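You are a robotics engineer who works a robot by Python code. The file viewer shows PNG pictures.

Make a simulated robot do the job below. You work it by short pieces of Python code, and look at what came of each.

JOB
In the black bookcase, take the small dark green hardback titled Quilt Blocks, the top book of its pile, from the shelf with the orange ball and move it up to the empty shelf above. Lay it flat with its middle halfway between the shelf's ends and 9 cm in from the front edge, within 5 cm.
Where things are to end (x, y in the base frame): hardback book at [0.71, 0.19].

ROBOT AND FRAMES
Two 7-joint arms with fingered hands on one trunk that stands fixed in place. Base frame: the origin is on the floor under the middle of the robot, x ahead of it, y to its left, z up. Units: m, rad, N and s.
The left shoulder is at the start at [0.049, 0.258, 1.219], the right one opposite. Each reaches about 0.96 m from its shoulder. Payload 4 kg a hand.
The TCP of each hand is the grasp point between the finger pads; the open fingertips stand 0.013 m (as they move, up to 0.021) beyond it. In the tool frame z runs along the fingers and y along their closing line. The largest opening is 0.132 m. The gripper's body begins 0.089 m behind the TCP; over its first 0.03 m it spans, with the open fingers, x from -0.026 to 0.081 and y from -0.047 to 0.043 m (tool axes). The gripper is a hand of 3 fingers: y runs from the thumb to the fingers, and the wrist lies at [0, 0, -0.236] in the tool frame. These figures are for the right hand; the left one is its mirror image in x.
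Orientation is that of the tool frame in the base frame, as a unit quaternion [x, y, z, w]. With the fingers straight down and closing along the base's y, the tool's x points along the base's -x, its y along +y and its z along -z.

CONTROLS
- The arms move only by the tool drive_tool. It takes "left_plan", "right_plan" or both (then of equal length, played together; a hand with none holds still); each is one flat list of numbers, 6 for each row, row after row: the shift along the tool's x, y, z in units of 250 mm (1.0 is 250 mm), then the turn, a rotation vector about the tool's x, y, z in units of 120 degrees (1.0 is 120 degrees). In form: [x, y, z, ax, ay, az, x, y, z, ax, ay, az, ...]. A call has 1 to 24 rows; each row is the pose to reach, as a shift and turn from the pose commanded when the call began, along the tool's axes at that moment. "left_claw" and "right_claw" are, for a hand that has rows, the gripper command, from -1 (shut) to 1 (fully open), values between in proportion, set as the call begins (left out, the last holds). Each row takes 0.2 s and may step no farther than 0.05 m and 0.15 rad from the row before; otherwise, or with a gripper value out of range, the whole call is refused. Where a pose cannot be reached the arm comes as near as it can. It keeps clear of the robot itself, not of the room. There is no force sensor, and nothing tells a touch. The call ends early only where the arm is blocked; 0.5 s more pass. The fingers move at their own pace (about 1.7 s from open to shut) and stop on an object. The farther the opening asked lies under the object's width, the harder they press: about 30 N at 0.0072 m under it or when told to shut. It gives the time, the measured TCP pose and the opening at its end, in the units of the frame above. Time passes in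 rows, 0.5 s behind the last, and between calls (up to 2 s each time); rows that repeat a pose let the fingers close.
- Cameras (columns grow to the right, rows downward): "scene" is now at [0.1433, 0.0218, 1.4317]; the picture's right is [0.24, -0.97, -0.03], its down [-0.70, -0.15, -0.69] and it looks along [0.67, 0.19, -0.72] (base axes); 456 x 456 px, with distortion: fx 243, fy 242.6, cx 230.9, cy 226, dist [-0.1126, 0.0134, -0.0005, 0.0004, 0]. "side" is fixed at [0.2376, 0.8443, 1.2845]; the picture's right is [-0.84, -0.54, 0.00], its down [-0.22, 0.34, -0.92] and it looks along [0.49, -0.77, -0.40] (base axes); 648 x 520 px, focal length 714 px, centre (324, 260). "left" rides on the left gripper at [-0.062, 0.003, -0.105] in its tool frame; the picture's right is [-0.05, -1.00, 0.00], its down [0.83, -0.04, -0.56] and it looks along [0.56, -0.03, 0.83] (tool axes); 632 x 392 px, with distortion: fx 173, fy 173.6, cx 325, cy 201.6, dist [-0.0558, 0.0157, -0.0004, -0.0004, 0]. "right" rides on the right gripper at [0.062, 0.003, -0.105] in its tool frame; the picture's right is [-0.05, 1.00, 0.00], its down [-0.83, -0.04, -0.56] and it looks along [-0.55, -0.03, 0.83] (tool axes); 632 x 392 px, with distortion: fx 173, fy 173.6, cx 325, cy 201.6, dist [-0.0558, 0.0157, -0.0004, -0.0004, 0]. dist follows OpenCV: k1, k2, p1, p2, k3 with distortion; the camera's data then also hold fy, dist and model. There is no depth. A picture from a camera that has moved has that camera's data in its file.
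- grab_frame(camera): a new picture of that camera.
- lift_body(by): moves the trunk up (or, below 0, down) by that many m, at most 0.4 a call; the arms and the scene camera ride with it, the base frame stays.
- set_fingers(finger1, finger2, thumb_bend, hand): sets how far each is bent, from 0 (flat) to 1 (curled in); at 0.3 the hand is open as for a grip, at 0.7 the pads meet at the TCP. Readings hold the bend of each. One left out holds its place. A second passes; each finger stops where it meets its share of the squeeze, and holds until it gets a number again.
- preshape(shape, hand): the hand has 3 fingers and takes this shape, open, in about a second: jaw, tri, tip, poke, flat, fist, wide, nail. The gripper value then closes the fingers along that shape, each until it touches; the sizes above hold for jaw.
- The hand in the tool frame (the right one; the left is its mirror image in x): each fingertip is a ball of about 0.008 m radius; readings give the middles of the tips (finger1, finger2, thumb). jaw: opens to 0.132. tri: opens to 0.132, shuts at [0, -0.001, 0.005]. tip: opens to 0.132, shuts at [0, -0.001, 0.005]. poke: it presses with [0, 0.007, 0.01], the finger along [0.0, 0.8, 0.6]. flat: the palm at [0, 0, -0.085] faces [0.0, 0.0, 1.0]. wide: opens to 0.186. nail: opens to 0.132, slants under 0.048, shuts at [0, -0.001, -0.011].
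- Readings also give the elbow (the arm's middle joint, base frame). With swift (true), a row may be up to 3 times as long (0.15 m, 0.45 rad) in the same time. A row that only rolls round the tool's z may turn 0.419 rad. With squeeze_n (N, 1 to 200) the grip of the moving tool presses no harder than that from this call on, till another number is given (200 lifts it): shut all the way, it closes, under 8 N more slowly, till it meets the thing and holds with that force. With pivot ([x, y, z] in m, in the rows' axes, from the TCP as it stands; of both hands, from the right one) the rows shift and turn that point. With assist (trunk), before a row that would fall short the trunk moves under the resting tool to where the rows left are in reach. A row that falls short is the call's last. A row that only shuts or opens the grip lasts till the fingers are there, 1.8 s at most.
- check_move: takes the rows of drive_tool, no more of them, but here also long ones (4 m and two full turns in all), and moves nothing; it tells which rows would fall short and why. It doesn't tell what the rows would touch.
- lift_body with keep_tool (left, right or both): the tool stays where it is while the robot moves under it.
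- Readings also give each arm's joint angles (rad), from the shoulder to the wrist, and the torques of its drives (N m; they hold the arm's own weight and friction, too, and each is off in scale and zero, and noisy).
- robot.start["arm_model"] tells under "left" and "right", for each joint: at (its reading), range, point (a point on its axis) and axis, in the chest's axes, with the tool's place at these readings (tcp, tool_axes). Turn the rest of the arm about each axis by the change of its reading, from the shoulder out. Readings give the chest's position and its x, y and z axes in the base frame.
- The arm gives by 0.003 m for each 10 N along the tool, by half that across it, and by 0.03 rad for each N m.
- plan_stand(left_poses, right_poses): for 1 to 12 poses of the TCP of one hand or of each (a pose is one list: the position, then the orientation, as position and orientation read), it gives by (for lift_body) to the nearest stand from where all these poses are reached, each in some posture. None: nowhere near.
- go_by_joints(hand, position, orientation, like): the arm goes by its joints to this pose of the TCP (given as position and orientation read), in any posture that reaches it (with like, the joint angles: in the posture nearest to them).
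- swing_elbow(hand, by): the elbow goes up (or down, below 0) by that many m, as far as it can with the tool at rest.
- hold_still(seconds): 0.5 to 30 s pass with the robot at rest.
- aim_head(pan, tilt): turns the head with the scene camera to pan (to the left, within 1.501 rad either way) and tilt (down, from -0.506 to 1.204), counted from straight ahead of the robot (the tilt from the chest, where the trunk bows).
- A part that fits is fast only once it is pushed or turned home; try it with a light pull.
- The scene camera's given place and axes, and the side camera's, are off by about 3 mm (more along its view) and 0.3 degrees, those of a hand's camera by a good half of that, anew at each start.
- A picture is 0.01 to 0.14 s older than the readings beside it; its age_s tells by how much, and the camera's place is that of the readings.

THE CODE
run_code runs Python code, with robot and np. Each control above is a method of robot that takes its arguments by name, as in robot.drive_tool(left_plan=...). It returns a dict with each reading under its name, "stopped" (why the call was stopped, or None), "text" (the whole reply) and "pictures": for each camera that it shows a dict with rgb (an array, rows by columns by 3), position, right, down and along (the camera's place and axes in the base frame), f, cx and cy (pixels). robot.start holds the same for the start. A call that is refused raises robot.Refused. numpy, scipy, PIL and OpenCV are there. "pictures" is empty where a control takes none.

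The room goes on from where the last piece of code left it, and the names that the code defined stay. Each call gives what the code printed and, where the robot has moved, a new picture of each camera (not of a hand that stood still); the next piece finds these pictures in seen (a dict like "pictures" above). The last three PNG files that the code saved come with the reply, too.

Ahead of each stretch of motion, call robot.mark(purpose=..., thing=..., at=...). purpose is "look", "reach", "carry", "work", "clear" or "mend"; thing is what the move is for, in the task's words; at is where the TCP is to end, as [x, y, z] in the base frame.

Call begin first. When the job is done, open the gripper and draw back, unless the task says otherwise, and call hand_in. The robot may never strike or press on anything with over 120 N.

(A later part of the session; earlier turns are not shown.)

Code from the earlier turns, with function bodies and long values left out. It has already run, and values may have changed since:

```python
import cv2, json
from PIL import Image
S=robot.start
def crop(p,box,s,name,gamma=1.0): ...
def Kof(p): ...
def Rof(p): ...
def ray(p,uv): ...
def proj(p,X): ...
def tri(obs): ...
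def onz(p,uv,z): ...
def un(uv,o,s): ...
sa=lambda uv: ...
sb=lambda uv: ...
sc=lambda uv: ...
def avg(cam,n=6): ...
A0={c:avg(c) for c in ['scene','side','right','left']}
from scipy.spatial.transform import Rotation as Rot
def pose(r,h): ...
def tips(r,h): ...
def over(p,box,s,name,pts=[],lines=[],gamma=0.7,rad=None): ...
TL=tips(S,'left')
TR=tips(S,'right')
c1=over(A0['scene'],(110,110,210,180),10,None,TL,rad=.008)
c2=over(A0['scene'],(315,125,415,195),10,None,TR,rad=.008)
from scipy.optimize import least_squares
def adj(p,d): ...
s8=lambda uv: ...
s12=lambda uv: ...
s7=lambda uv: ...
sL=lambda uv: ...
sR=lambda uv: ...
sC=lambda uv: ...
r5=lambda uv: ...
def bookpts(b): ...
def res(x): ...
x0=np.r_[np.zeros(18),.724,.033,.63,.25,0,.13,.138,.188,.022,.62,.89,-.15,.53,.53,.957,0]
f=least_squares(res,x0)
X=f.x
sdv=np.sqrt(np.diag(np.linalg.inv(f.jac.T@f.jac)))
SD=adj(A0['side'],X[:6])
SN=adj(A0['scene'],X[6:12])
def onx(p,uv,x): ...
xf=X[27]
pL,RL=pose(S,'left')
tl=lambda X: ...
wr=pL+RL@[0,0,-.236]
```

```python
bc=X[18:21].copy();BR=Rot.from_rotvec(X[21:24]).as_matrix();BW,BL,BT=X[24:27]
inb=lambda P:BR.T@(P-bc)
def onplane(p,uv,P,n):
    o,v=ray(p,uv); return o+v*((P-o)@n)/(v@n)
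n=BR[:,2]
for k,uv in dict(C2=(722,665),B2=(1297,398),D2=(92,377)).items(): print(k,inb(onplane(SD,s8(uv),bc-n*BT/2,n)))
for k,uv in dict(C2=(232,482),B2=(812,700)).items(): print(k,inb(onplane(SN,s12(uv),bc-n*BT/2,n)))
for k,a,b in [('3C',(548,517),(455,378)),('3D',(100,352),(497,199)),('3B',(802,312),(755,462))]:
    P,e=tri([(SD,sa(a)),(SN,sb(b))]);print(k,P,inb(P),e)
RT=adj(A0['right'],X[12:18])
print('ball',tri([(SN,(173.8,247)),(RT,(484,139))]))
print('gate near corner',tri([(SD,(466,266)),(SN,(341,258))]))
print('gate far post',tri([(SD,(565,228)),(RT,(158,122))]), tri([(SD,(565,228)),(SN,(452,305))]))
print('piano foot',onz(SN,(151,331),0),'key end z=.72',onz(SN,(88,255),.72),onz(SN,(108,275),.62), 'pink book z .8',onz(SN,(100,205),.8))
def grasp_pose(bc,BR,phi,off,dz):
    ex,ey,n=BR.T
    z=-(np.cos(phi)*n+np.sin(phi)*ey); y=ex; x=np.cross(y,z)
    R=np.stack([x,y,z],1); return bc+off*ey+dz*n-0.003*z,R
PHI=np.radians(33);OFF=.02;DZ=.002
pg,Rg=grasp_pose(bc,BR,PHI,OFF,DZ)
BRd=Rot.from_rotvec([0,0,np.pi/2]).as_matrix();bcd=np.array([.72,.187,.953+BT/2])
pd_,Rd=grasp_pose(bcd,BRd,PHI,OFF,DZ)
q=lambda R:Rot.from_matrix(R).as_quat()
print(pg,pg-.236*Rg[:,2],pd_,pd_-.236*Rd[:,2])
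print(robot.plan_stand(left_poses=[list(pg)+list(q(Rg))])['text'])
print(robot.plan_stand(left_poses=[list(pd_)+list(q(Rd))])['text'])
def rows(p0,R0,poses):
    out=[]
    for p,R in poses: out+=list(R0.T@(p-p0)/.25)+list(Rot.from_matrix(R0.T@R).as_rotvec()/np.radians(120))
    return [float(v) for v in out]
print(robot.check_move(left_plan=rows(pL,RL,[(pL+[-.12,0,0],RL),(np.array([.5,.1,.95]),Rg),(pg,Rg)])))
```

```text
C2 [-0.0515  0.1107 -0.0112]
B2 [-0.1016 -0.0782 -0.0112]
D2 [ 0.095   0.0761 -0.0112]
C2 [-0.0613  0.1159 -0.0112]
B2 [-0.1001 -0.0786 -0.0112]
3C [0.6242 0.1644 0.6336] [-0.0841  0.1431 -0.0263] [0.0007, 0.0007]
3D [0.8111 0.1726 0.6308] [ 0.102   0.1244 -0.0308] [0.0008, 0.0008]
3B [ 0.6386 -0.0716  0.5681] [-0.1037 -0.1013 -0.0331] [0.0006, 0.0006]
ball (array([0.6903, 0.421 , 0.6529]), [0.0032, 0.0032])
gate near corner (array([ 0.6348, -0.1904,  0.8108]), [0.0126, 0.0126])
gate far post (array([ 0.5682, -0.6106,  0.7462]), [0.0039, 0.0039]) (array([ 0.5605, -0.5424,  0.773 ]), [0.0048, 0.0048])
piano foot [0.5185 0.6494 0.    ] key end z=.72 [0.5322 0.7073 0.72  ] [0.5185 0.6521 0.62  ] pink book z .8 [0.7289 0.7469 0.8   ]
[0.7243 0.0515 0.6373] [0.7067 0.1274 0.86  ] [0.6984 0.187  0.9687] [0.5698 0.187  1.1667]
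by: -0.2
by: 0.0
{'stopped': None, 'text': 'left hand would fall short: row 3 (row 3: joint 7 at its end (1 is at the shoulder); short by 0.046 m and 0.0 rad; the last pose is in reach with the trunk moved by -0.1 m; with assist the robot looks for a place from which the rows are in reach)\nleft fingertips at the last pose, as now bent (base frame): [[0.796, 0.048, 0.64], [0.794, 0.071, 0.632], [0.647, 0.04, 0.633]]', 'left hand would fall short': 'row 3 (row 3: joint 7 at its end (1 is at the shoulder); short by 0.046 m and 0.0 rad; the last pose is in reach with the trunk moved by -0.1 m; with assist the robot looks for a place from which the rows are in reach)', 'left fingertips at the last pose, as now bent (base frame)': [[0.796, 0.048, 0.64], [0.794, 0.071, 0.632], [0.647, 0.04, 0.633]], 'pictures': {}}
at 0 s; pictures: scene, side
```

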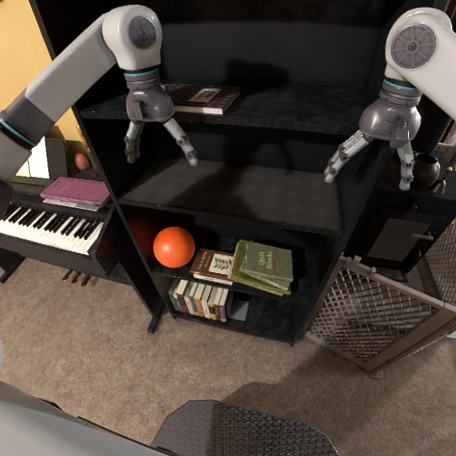

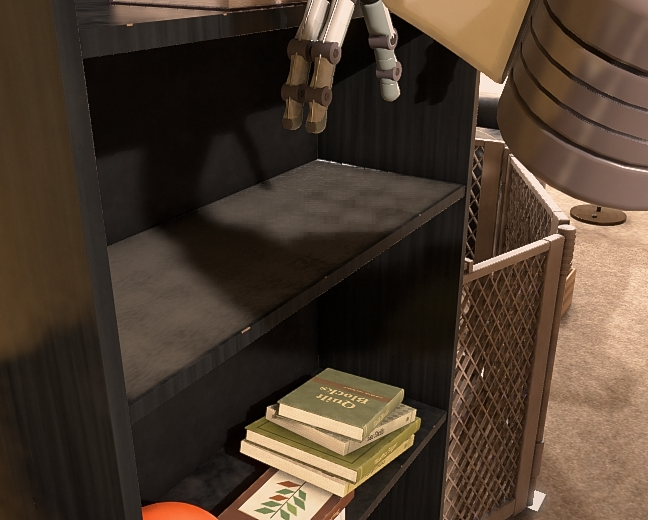

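```python
AM=S['arm_model']
def fk(h,qv,cp,cR):
    m=AM[h];Rm=np.eye(3);t=np.zeros(3);pts=[]
    for i in range(7):
        a=np.array(m['axis'][i]);a/=np.linalg.norm(a);p=np.array(m['point'][i])
        pts.append(Rm@p+t)
        Ri=Rot.from_rotvec(a*(qv[i]-m['at'][i])).as_matrix()
        t=t+Rm@(p-Ri@p);Rm=Rm@Ri
    T=Rm@np.array(m['tcp'])+t;Rt=Rm@np.array(m['tool_axes']).T
    return cp+cR@T,cR@Rt,np.array([cp+cR@p for p in pts])
def chest(r): return np.array(r['chest position']),np.array(r['chest axes']).T
cp0,cR0=chest(S)
print(fk('left',S['left_joint angles'],cp0,cR0))
def ik(h,p,R,q0,cp,cR,ez=None):
    def f(qv):
        a,b,pts=fk(h,qv,cp,cR)
        r=list((a-p)*100)+list(Rot.from_matrix(R.T@b).as_rotvec()*30)+list((qv-q0)*.03)
        if ez is not None: r.append((pts[3,2]-ez)*10)
        return r
    s=least_squares(f,q0);a,b,pts=fk(h,s.x,cp,cR);return s.x,np.linalg.norm(a-p),pts
PHI=np.radians(31);OFF=.024;DZ=.004
pg,Rg=grasp_pose(bc,BR,PHI,OFF,DZ);pd_,Rd=grasp_pose(bcd,BRd,PHI,OFF,DZ)
for dx in [0,.1,.2]:
    cp=cp0+[dx,0,-.25]
    for ez in [.95,.9,.85,.8,.75]:
        qv,e,pts=ik('left',pg,Rg,np.array([1.3,.5,-1.1,.9,-1.6,1.6,-2.5]),cp,cR0,ez)
        print(dx,ez,np.round(qv,2),round(e,3),pts[3])
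for ez in [1.2,1.1,1.05,1.0]:
    qv,e,pts=ik('left',pd_,Rd,np.array(S['left_joint angles']),cp0,cR0,ez);print(ez,np.round(qv,2),round(e,3),pts[3])
```

```text
(array([0.5599, 0.2895, 1.1618]), array([[-1.    ,  0.001 ,  0.0026],
       [ 0.001 ,  1.    ,  0.    ],
       [-0.0026, -0.    , -1.    ]]), array([[0.0489, 0.1851, 1.2191],
       [0.0489, 0.2586, 1.2191],
       [0.1153, 0.3358, 1.2212],
       [0.2917, 0.4972, 1.2398],
       [0.4002, 0.4663, 1.2897],
       [0.5594, 0.2896, 1.3981],
       [0.5595, 0.2895, 1.3432]]))
0 0.95 [ 1.67  0.2  -2.05  0.67 -0.92  1.1  -2.7 ] 0.0 [0.387  0.2992 0.9498]
0 0.9 [ 1.47  0.22 -1.43  0.63 -1.52  1.28 -2.65] 0.0 [0.3802 0.301  0.8999]
0 0.85 [ 1.26  0.13 -0.76  0.66 -2.16  1.47 -2.69] 0.0 [0.3677 0.2811 0.8501]
0 0.8 [ 1.08 -0.19  0.16  0.82 -3.09  1.69 -2.95] 0.0 [0.341  0.199  0.8035]
0 0.75 [ 1.07 -0.22  0.21  0.84 -3.14  1.69 -2.97] 0.001 [0.3386 0.1922 0.8018]
0.1 0.95 [ 1.65  0.49 -1.82  1.24 -1.32  1.06 -2.34] 0.0 [0.4619 0.3926 0.9499]
0.1 0.9 [ 1.46  0.51 -1.5   1.24 -1.57  1.22 -2.32] 0.0 [0.4535 0.3955 0.9   ]
0.1 0.85 [ 1.26  0.47 -1.18  1.24 -1.8   1.38 -2.34] 0.0 [0.4419 0.3862 0.85  ]
0.1 0.8 [ 1.08  0.38 -0.85  1.26 -2.06  1.54 -2.4 ] 0.0 [0.4265 0.362  0.8   ]
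0.1 0.75 [ 0.9   0.2  -0.49  1.29 -2.39  1.72 -2.52] 0.0 [0.4046 0.3132 0.7501]
0.2 0.95 [ 1.64  0.66 -1.79  1.64 -1.51  1.05 -2.07] 0.0 [0.5346 0.4438 0.9499]
0.2 0.9 [ 1.44  0.68 -1.52  1.64 -1.66  1.2  -2.07] 0.0 [0.5244 0.4474 0.9   ]
0.2 0.85 [ 1.23  0.65 -1.25  1.65 -1.81  1.35 -2.1 ] 0.0 [0.5112 0.4412 0.85  ]
0.2 0.8 [ 1.03  0.58 -0.99  1.65 -1.97  1.5  -2.15] 0.0 [0.4946 0.424  0.8   ]
0.2 0.75 [ 0.84  0.46 -0.73  1.67 -2.15  1.66 -2.23] 0.0 [0.4736 0.3922 0.7501]
1.2 [ 1.61  0.74 -1.51  1.49 -2.02  1.19 -0.74] 0.0 [0.3212 0.4631 1.2   ]
1.1 [ 1.19  0.65 -0.92  1.52 -2.33  1.43 -0.91] 0.0 [0.3092 0.444  1.1   ]
1.05 [ 1.01  0.53 -0.64  1.55 -2.51  1.55 -1.04] 0.0 [0.3004 0.4152 1.0501]
1.0 [ 0.85  0.35 -0.36  1.59 -2.75  1.65 -1.22] 0.0 [0.2882 0.364  1.0002]
at 0 s; pictures: none, as the robot has not moved
```

```python
Rf=np.array([[0,0,1],[0,1,0],[-1,0,0]],float)  # tool z ahead
import time
for z in [1.22,0.97,0.7]:
    out=[]
    for x in [.9,.95,1.0,1.05,1.1,1.15,1.2,1.25]:
        r=robot.plan_stand(left_poses=[[x,.258,z]+list(q(Rf))]);out.append((x,r.get('by')))
    print(z,out)
```

```text
1.22 [(0.9, -0.1), (0.95, -0.2), (1.0, -0.2), (1.05, None), (1.1, None), (1.15, None), (1.2, None), (1.25, None)]
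0.97 [(0.9, -0.2), (0.95, -0.2), (1.0, -0.2), (1.05, -0.2), (1.1, None), (1.15, None), (1.2, None), (1.25, None)]
0.7 [(0.9, -0.2), (0.95, -0.2), (1.0, -0.2), (1.05, None), (1.1, None), (1.15, None), (1.2, None), (1.25, None)]
at 0 s; pictures: scene, side
```

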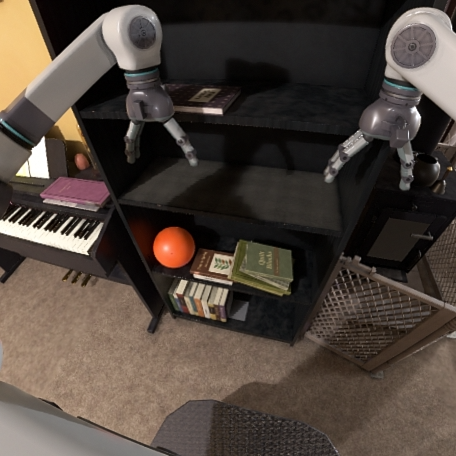

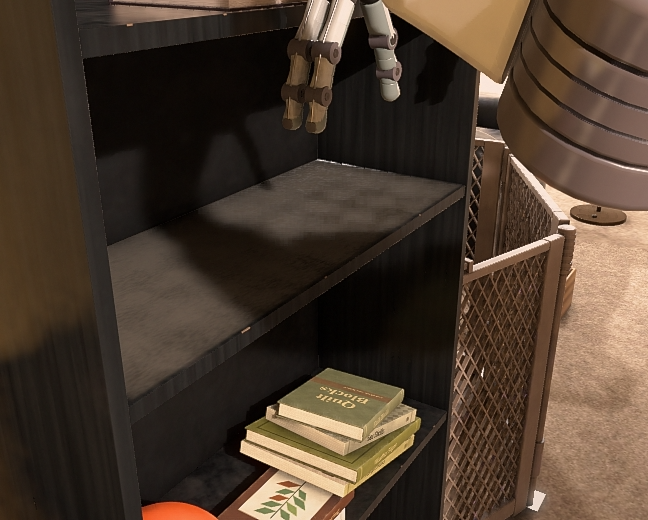

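```python
from scipy.interpolate import PchipInterpolator, CubicSpline
from scipy.spatial.transform import RotationSpline
rv=lambda v,deg:Rot.from_rotvec(np.array(v,float)/np.linalg.norm(v)*np.radians(deg)).as_matrix()
def path(wps,n=None,dp=.04,dr=.13,ease=True):
    P=np.array([w[0] for w in wps]);Rs=Rot.from_matrix([w[1] for w in wps])
    seg=[max(np.linalg.norm(P[i+1]-P[i])/dp,(Rs[i].inv()*Rs[i+1]).magnitude()/dr,.3) for i in range(len(P)-1)]
    t=np.r_[0,np.cumsum(seg)]
    if n is None:n=int(np.ceil(t[-1]*(1.15 if ease else 1)))
    fp=PchipInterpolator(t,P);fr=PchipInterpolator(t,(Rs[0].inv()*Rs).as_rotvec())
    u=np.arange(1,n+1)/n
    if ease:
        uu=np.linspace(0,1,201);v=np.clip(np.minimum(uu,1-uu)/.15,0,1)*.65+.35;s=np.r_[0,np.cumsum((v[1:]+v[:-1])/2)];u=np.interp(u,uu,s/s[-1])
    return [(fp(a*t[-1]),(Rs[0]*Rot.from_rotvec(fr(a*t[-1]))).as_matrix()) for a in u]
def steps(p0,R0,ps):
    L=[(p0,R0)]+ps
    return max(np.linalg.norm(L[i+1][0]-L[i][0]) for i in range(len(ps))),max(Rot.from_matrix(L[i][1].T@L[i+1][1]).magnitude() for i in range(len(ps)))
def box(lo,hi): lo=np.array(lo);hi=np.array(hi);return ((lo+hi)/2,np.eye(3),(hi-lo)/2)
OB=dict(up=box([.623,-.154,1.217],[.9,.524,1.237]),upbook=box([.63,.14,1.237],[.85,.40,1.256]),mid=box([.623,-.154,.934],[.9,.524,.953]),low=box([.623,-.154,.517],[.9,.524,.536]),
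  sR=box([.616,-.175,0],[.9,-.154,1.9]),sL=box([.616,.524,0],[.9,.545,1.9]),back=box([.892,-.2,0],[.92,.55,1.9]),gate=box([.55,-.65,0],[.66,-.19,.81]),piano=box([.5,.6,0],[.9,1.9,.82]),ball=box([.62,.32,.53],[.81,.51,.73]),
  b2=(bc+BR@[-.003,-.001,-.0222],BR@rv([0,0,1],-13.3),np.array([.078,.098,.011])),b3=(bc+BR@[0,.012,-.045],BR@rv([0,0,1],-5.5),np.array([.094,.124,.012])),book=(bc,BR,np.array([BW,BL,BT])/2))
def dbox(P,b):
    d=np.abs((P-b[0])@b[1])-b[2];return np.linalg.norm(np.maximum(d,0),axis=-1)+np.minimum(d.max(-1),0)
def handsph(h,ty=.101,tz=-.013):
    s=-1 if h=='left' else 1;L=[]
    for x,sg in [(.012,1),(-.012,1),(0,-1)]:
        for a in np.linspace(0,1,7): L.append(('fing',[x,sg*(ty*(1-a)+.03*a+.015*np.sin(np.pi*a)*(ty<.09)),tz*(1-a)-.095*a],.008+.005*(a>0)))
    for y in [-.015,.015]:
        for z in [-.095,-.12]: L.append(('cam',[s*.073,y,z],.01))
    L+=[('palm',[0,0,-.125],.05),('neck',[0,0,-.185],.04),('wrist',[0,0,-.236],.047)]
    return L
def clear(h,p,R,L,skip=(),k=3):
    P=p+np.array([l[1] for l in L])@R.T;r=np.array([l[2] for l in L]);out=[]
    for nme,b in OB.items():
        if nme in skip: continue
        d=dbox(P,b)-r;i=d.argmin();out.append((round(float(d[i]),3),nme,L[i][0]))
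    return sorted(out)[:k]
ex,ey,n=BR.T
DOWN=.24
Rin=rv(ey,-12)@rv(ex,-5)@Rg
print('wrist dir',-Rin[:,2],-Rg[:,2])
ppre=np.array([.485,.06,.675+DOWN])
def slerp(Ra,Rb,u): return Ra@Rot.from_rotvec(Rot.from_matrix(Ra.T@Rb).as_rotvec()*u).as_matrix()
R1=rv([0,1,0],-6)@RL
LP=path([(pL,RL),(pL+[-.055,-.005,-.004],R1),(np.array([.475,.2,1.06]),slerp(R1,Rin,.4)),(ppre,Rin)],n=16)
pR,RR=pose(S,'right')
RP=path([(pR,RR),(pR+[-.05,-.015,-.02],rv([0,1,0],-3)@RR),(np.array([.48,-.21,1.07]),RR)],n=10);RP+=[RP[-1]]*6
print(steps(pL,RL,LP),steps(pR,RR,RP))
for (p,R),(p2,R2) in zip(LP,RP): print(p,clear('left',p,R,handsph('left'),k=2),clear('right',p2,R2,handsph('right',.075,.005),k=1))
print(robot.check_move(left_plan=rows(pL,RL,LP),right_plan=rows(pR,RR,RP))['text'])
```

```text
wrist dir [-0.2472  0.3518  0.9028] [-0.0705  0.2887  0.9548]
(np.float64(0.030788294458929503), 0.155128058954261) (np.float64(0.018197685419052208), 0.02034558650000755)
[0.5451 0.2885 1.1584] [(0.006, 'upbook', 'cam'), (0.011, 'up', 'cam')] [(0.002, 'sR', 'palm')]
[0.5169 0.2855 1.156 ] [(0.037, 'up', 'cam'), (0.039, 'upbook', 'cam')] [(0.02, 'sR', 'palm')]
[0.5026 0.2787 1.1494] [(0.053, 'up', 'cam'), (0.058, 'upbook', 'cam')] [(0.036, 'sR', 'palm')]
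[0.4919 0.2653 1.1344] [(0.064, 'up', 'cam'), (0.071, 'upbook', 'cam')] [(0.048, 'sR', 'palm')]
[0.4837 0.2475 1.1139] [(0.074, 'up', 'cam'), (0.083, 'upbook', 'cam')] [(0.059, 'sR', 'palm')]
[0.4781 0.2276 1.091 ] [(0.085, 'up', 'cam'), (0.096, 'upbook', 'cam')] [(0.068, 'sR', 'palm')]
[0.4753 0.2081 1.0689] [(0.097, 'up', 'cam'), (0.108, 'upbook', 'cam')] [(0.076, 'sR', 'palm')]
[0.475  0.1907 1.0499] [(0.107, 'up', 'cam'), (0.12, 'upbook', 'cam')] [(0.083, 'sR', 'palm')]
[0.4751 0.1734 1.0314] [(0.117, 'mid', 'fing'), (0.119, 'up', 'cam')] [(0.088, 'sR', 'palm')]
[0.4754 0.1558 1.0128] [(0.1, 'mid', 'fing'), (0.132, 'up', 'cam')] [(0.09, 'sR', 'palm')]
[0.476  0.138  0.9942] [(0.083, 'mid', 'fing'), (0.147, 'up', 'cam')] [(0.09, 'sR', 'palm')]
[0.477  0.12   0.9755] [(0.068, 'mid', 'fing'), (0.162, 'up', 'cam')] [(0.09, 'sR', 'palm')]
[0.4786 0.1017 0.9568] [(0.055, 'mid', 'fing'), (0.165, 'up', 'wrist')] [(0.09, 'sR', 'palm')]
[0.4809 0.0835 0.9384] [(0.044, 'mid', 'fing'), (0.166, 'up', 'wrist')] [(0.09, 'sR', 'palm')]
[0.4832 0.0692 0.9242] [(0.038, 'mid', 'fing'), (0.168, 'up', 'wrist')] [(0.09, 'sR', 'palm')]
[0.485 0.06  0.915] [(0.035, 'mid', 'fing'), (0.169, 'up', 'wrist')] [(0.09, 'sR', 'palm')]
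every row is in reach
left fingertips at the last pose, as now bent (base frame): [[0.555, 0.053, 0.933], [0.555, 0.075, 0.925], [0.41, 0.052, 0.895]]
right fingertips at the last pose, as now bent (base frame): [[0.466, -0.136, 1.067], [0.49, -0.136, 1.067], [0.478, -0.285, 1.068]]
at 0 s; pictures: scene, side
```

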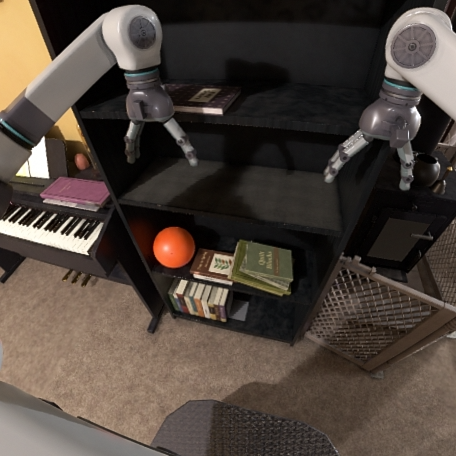

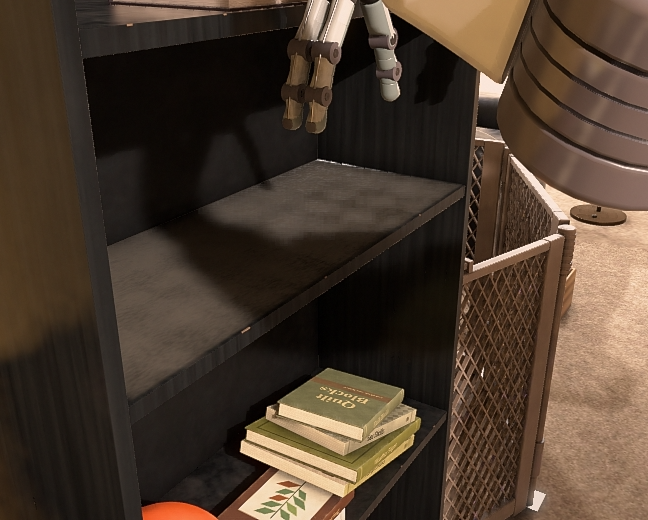

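```python
Rpre=slerp(Rg,Rin,.6);ppre=np.array([.495,.065,.67+DOWN])
LP=path([(pL,RL),(pL+[-.055,-.005,-.004],R1),(np.array([.48,.2,1.06]),slerp(R1,Rpre,.42)),(ppre,Rpre)],n=18)
RP=path([(pR,RR),(pR+[-.05,-.015,-.02],rv([0,1,0],-3)@RR),(np.array([.48,-.21,1.07]),RR)],n=10);RP+=[RP[-1]]*8
print(steps(pL,RL,LP),min(clear('left',p,R,handsph('left',.075,.005))[0] for p,R in LP[1:]))
ck=robot.check_move(left_plan=rows(pL,RL,LP),right_plan=rows(pR,RR,RP))['text'];print(ck)
if 'every row' in ck:
    robot.mark(purpose='reach',thing='hardback book Quilt Blocks',at=[float(v) for v in ppre])
    r=robot.drive_tool(left_plan=rows(pL,RL,LP),right_plan=rows(pR,RR,RP));print(r['text'])
    cmdL=(ppre.copy(),Rpre.copy())
```

```text
(np.float64(0.026030328133281596), 0.1358351080712143) (0.03, 'up', 'cam')
every row is in reach
left fingertips at the last pose, as now bent (base frame): [[0.566, 0.059, 0.922], [0.565, 0.082, 0.914], [0.419, 0.056, 0.896]]
right fingertips at the last pose, as now bent (base frame): [[0.466, -0.136, 1.067], [0.49, -0.136, 1.067], [0.478, -0.285, 1.068]]
time: 4.7
left_position: [0.4913, 0.0634, 0.9102]
left_orientation: [0.666, 0.721, -0.061, 0.18]
left_finger_gap: 0.1319
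left_shape: jaw
left_bend: [0.3, 0.3, 0.3]
left_fingertips: [[-0.0115, 0.0743, 0.0046], [0.0119, 0.074, 0.0053], [0.0, -0.0749, 0.0039]]
left_joint angles: [1.358, 0.815, -1.401, 1.894, -1.805, 1.187, -2.005]
left_joint torques: [13.68, 1.26, 6.77, 2.79, 1.04, 0.01, -0.2]
left_elbow: [0.2936, 0.4824, 1.1385]
right_position: [0.4806, -0.2099, 1.0719]
right_orientation: [0.0, 1.0, -0.001, 0.0]
right_finger_gap: 0.1318
right_shape: jaw
right_bend: [0.3, 0.3, 0.3]
right_fingertips: [[0.0124, 0.0739, 0.0053], [-0.0122, 0.0748, 0.0049], [-0.0006, -0.075, 0.0042]]
right_joint angles: [1.78, 0.977, -1.398, 2.192, 1.756, -1.742, -0.337]
right_joint torques: [12.51, 1.1, 9.87, -2.82, -0.67, -0.14, -0.08]
right_elbow: [0.2639, -0.5219, 1.2411]
left joints allow a turn about the tool's z of: [0.873, -5.76]
right joints allow a turn about the tool's z of: [3.316, -2.618]
trunk travel left (down, up): [-0.25, 0.212]
chest position: [0.0145, 0.0001, 1.2206]
chest axes: [[0.9927, 0.0, -0.1209], [0.0, 1.0, 0.0002], [0.1209, -0.0002, 0.9927]]
head pan, tilt: [0.246, 0.688]
at 5 s; pictures: scene, right, left, side
```

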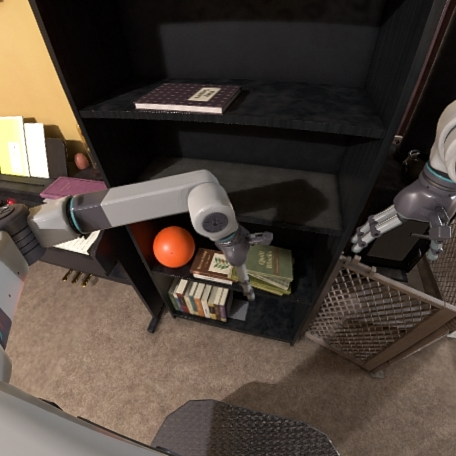

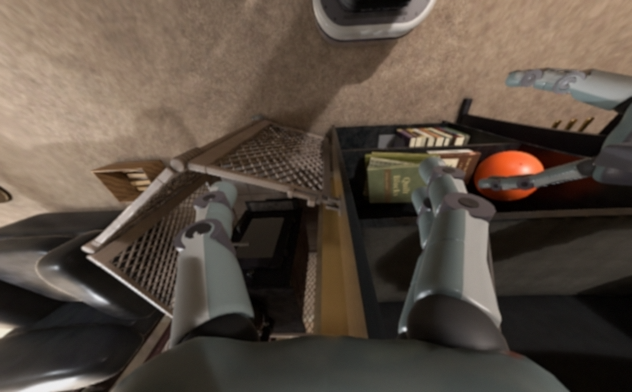

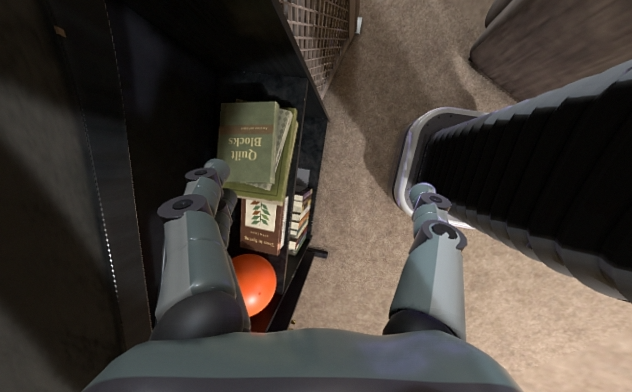

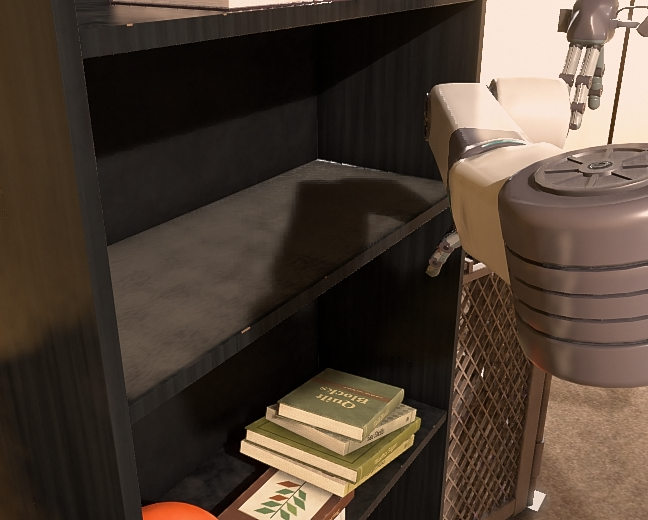

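```python
V1={c:avg(c,3) for c in ['left','right','scene','side']};r1=r
robot.mark(purpose='reach',thing='hardback book Quilt Blocks',at=[.495,.065,.67])
r=robot.lift_body(by=-DOWN);print(r['text'])
```

```text
time: 8.3
left_position: [0.4896, 0.0642, 0.676]
left_orientation: [0.667, 0.721, -0.058, 0.178]
left_finger_gap: 0.1319
left_shape: jaw
left_bend: [0.3, 0.3, 0.3]
left_fingertips: [[-0.0115, 0.0743, 0.0046], [0.0119, 0.074, 0.0053], [0.0, -0.0749, 0.0039]]
left_joint angles: [1.503, 0.862, -1.044, 2.295, -1.901, 1.487, -1.775]
left_joint torques: [10.61, 2.31, 4.99, 1.82, 0.79, -0.12, -0.33]
left_elbow: [0.3793, 0.4983, 0.8053]
right_position: [0.4767, -0.2103, 0.8344]
right_orientation: [-0.001, 1.0, 0.002, 0.003]
right_finger_gap: 0.1318
right_shape: jaw
right_bend: [0.3, 0.3, 0.3]
right_fingertips: [[0.0124, 0.0739, 0.0053], [-0.0122, 0.0748, 0.0049], [-0.0006, -0.075, 0.0042]]
right_joint angles: [1.859, 1.028, -0.775, 2.512, 2.002, -2.007, -0.04]
right_joint torques: [9.65, 2.2, 6.63, -5.07, -0.63, 0.04, -0.11]
right_elbow: [0.3657, -0.54, 0.9043]
trunk travel left (down, up): [-0.01, 0.452]
chest position: [0.1397, -0.0003, 0.942]
chest axes: [[0.8688, 0.0002, -0.4952], [0.0, 1.0, 0.0004], [0.4952, -0.0003, 0.8688]]
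head pan, tilt: [0.246, 0.688]
at 8 s; pictures: scene, right, left, side
```

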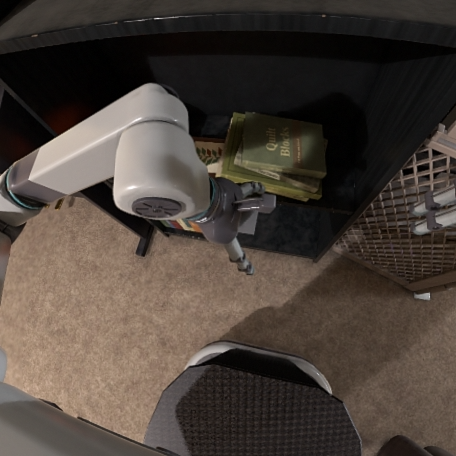

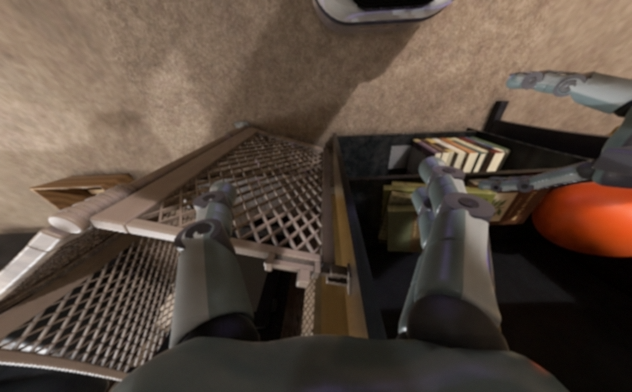

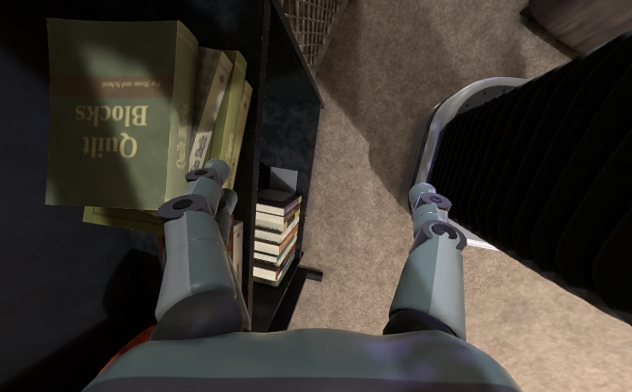

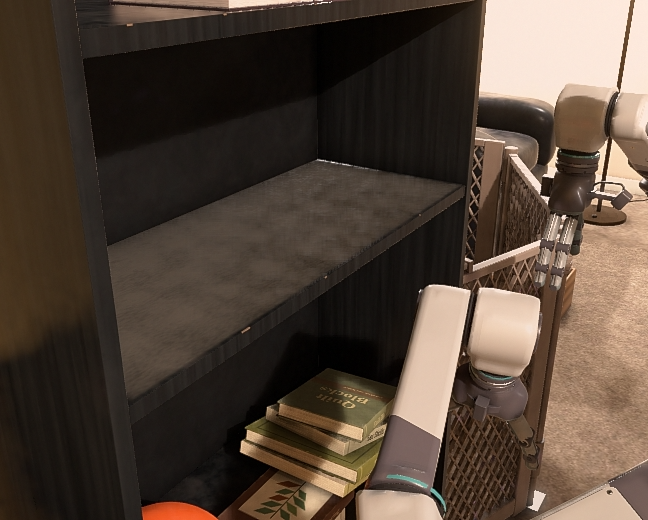

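```python
V2={c:avg(c,4) for c in ['left','right','scene','side']};r2=r
def fkfull(h,qv,cp,cR):
    m=AM[h];Rm=np.eye(3);t=np.zeros(3);pts=[];axs=[]
    for i in range(7):
        a=np.array(m['axis'][i]);a/=np.linalg.norm(a);p=np.array(m['point'][i])
        pts.append(cp+cR@(Rm@p+t));axs.append(cR@Rm@a)
        Ri=Rot.from_rotvec(a*(qv[i]-m['at'][i])).as_matrix()
        t=t+Rm@(p-Ri@p);Rm=Rm@Ri
    return np.array(pts),np.array(axs)
def foreframe(r):
    pts,axs=fkfull('left',r['left_joint angles'],*chest(r));p,R=pose(r,'left')
    a=-axs[4];b=axs[5];return p-.236*R[:,2],np.stack([a,b,np.cross(a,b)],1),pts
def boxlines(o,R,lo,hi):
    import itertools
    C=[np.array(c) for c in itertools.product(*zip(lo,hi))];L=[]
    for i in range(8):
        for j in range(i):
            if (C[i]!=C[j]).sum()==1: L.append((o+R@C[i],o+R@C[j]))
    return L
w,F,pts=foreframe(r2);print(w,F,pts[5])
lo,hi=[-.2,.042,-.03],[.035,.085,.03]
L2=boxlines(w,F,lo,hi)
over(adj(V2['side'],X[:6]),(350,260,580,520),4,'a.png',[w],L2,rad=.047)
over(V2['scene'],(0,60,290,290),4,'b.png',[w],L2,rad=.047)
over(V2['left'],(30,0,270,240),4,'c.png',[],boxlines(bc,BR,-np.array([BW,BL,BT])/2,np.array([BW,BL,BT])/2),gamma=.6)
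```

```text
[0.4473 0.14   0.8955] [[ 0.2568  0.9528 -0.1619]
 [-0.9248  0.2909  0.2452]
 [ 0.2807  0.0867  0.9559]] [0.4445 0.1401 0.8979]
at 8 s; pictures: a.png, b.png, c.png
```

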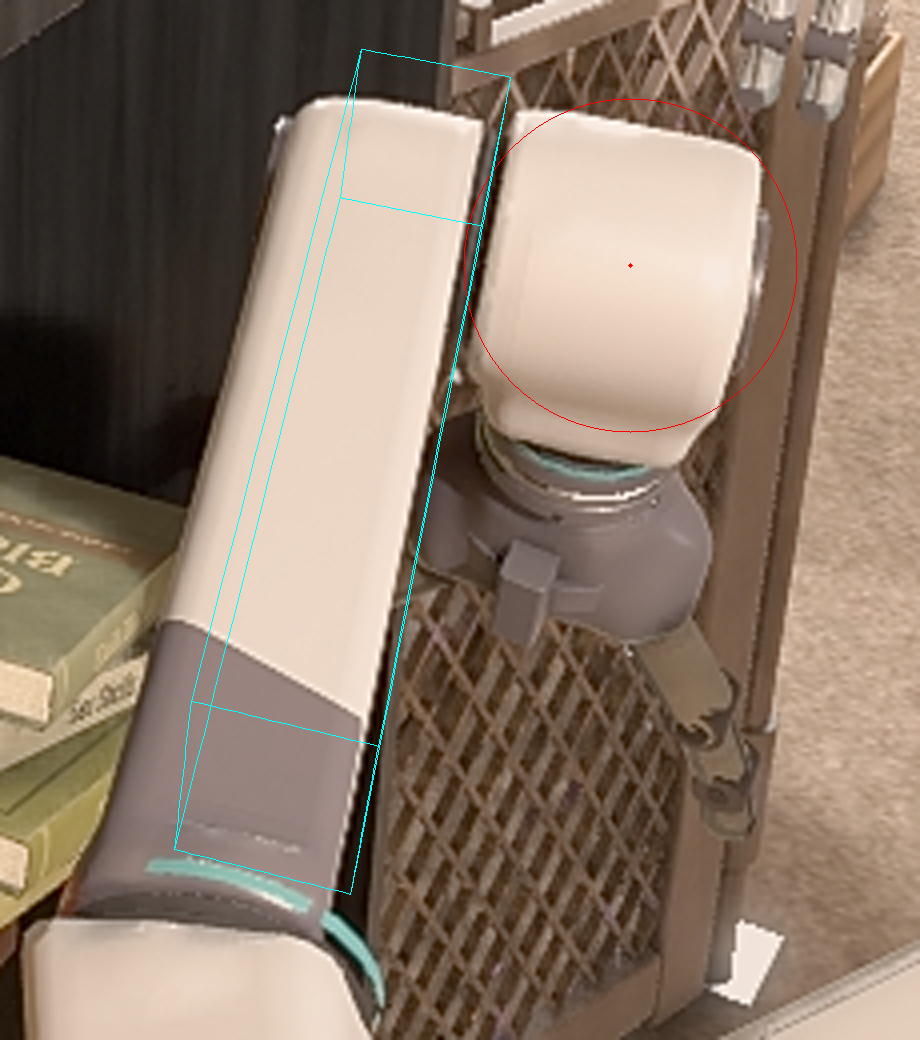

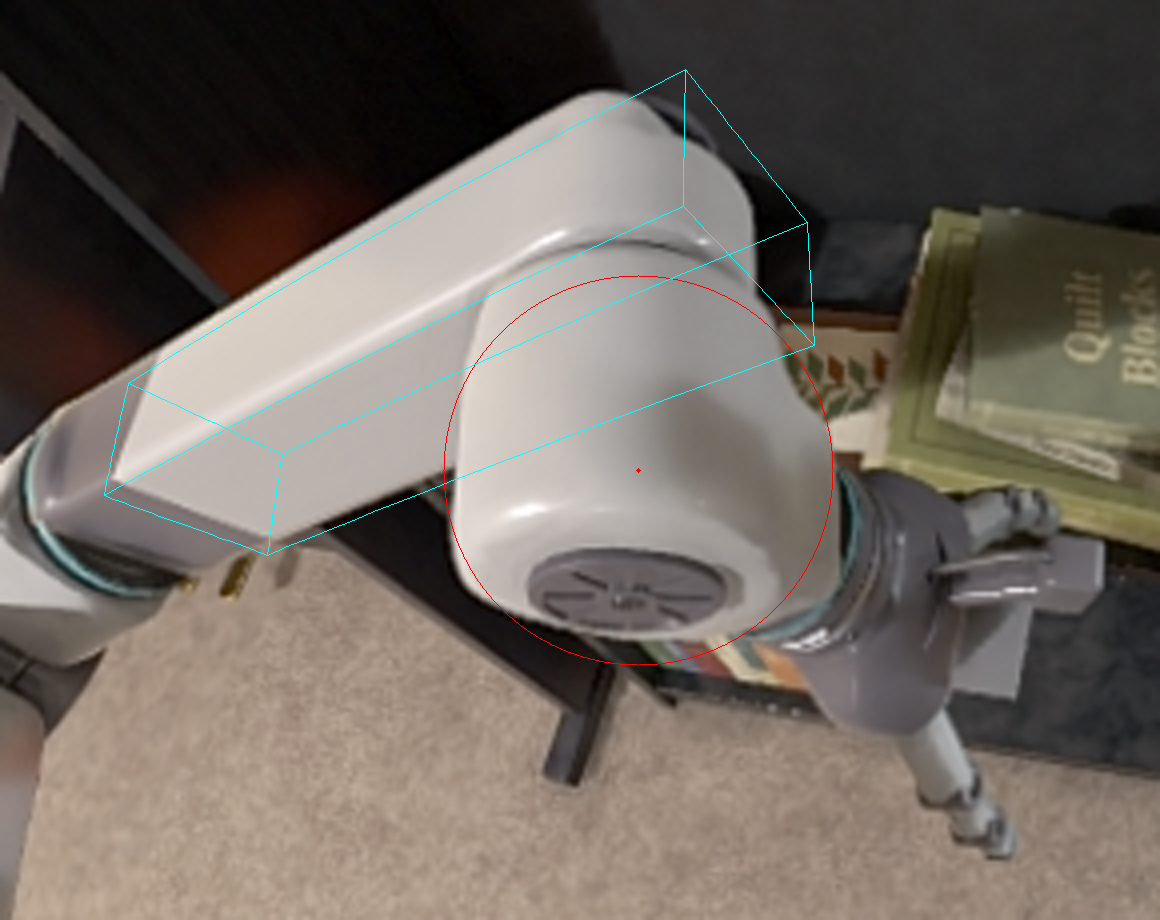

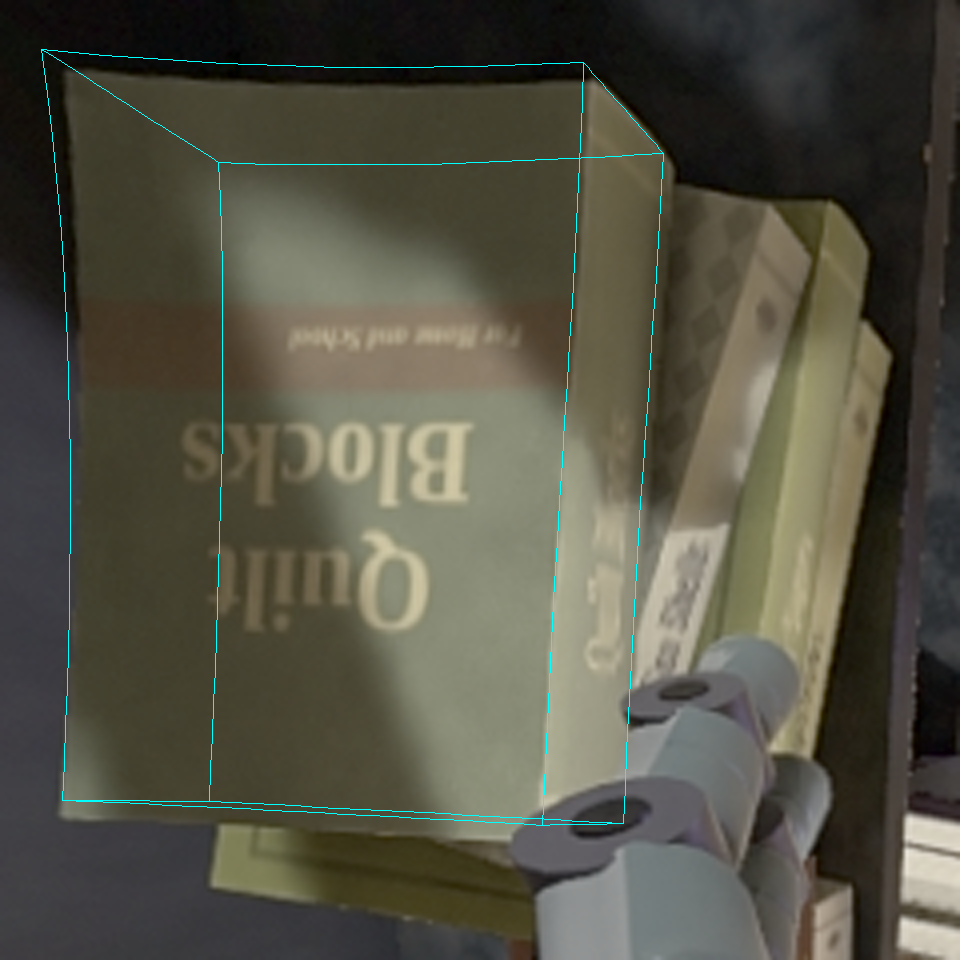

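```python
crop(V2['left'],(30,0,270,240),4,'a.png',.55)
crop(V2['scene'],(215,100,340,210),9,'b.png',.6)
crop(V1['left'],(205,90,310,210),9,'c.png',.6)
for V in (V1,V2): print(V['left']['position'],V['scene']['position'],V['scene']['along'])
```

```text
[0.4777 0.0416 1.0312] [0.1431 0.0206 1.4302] [ 0.6673  0.1885 -0.7205]
[0.4773 0.0413 0.7937] [0.3395 0.0204 1.0853] [ 0.337   0.1888 -0.9224]
at 8 s; pictures: a.png, b.png, c.png
```

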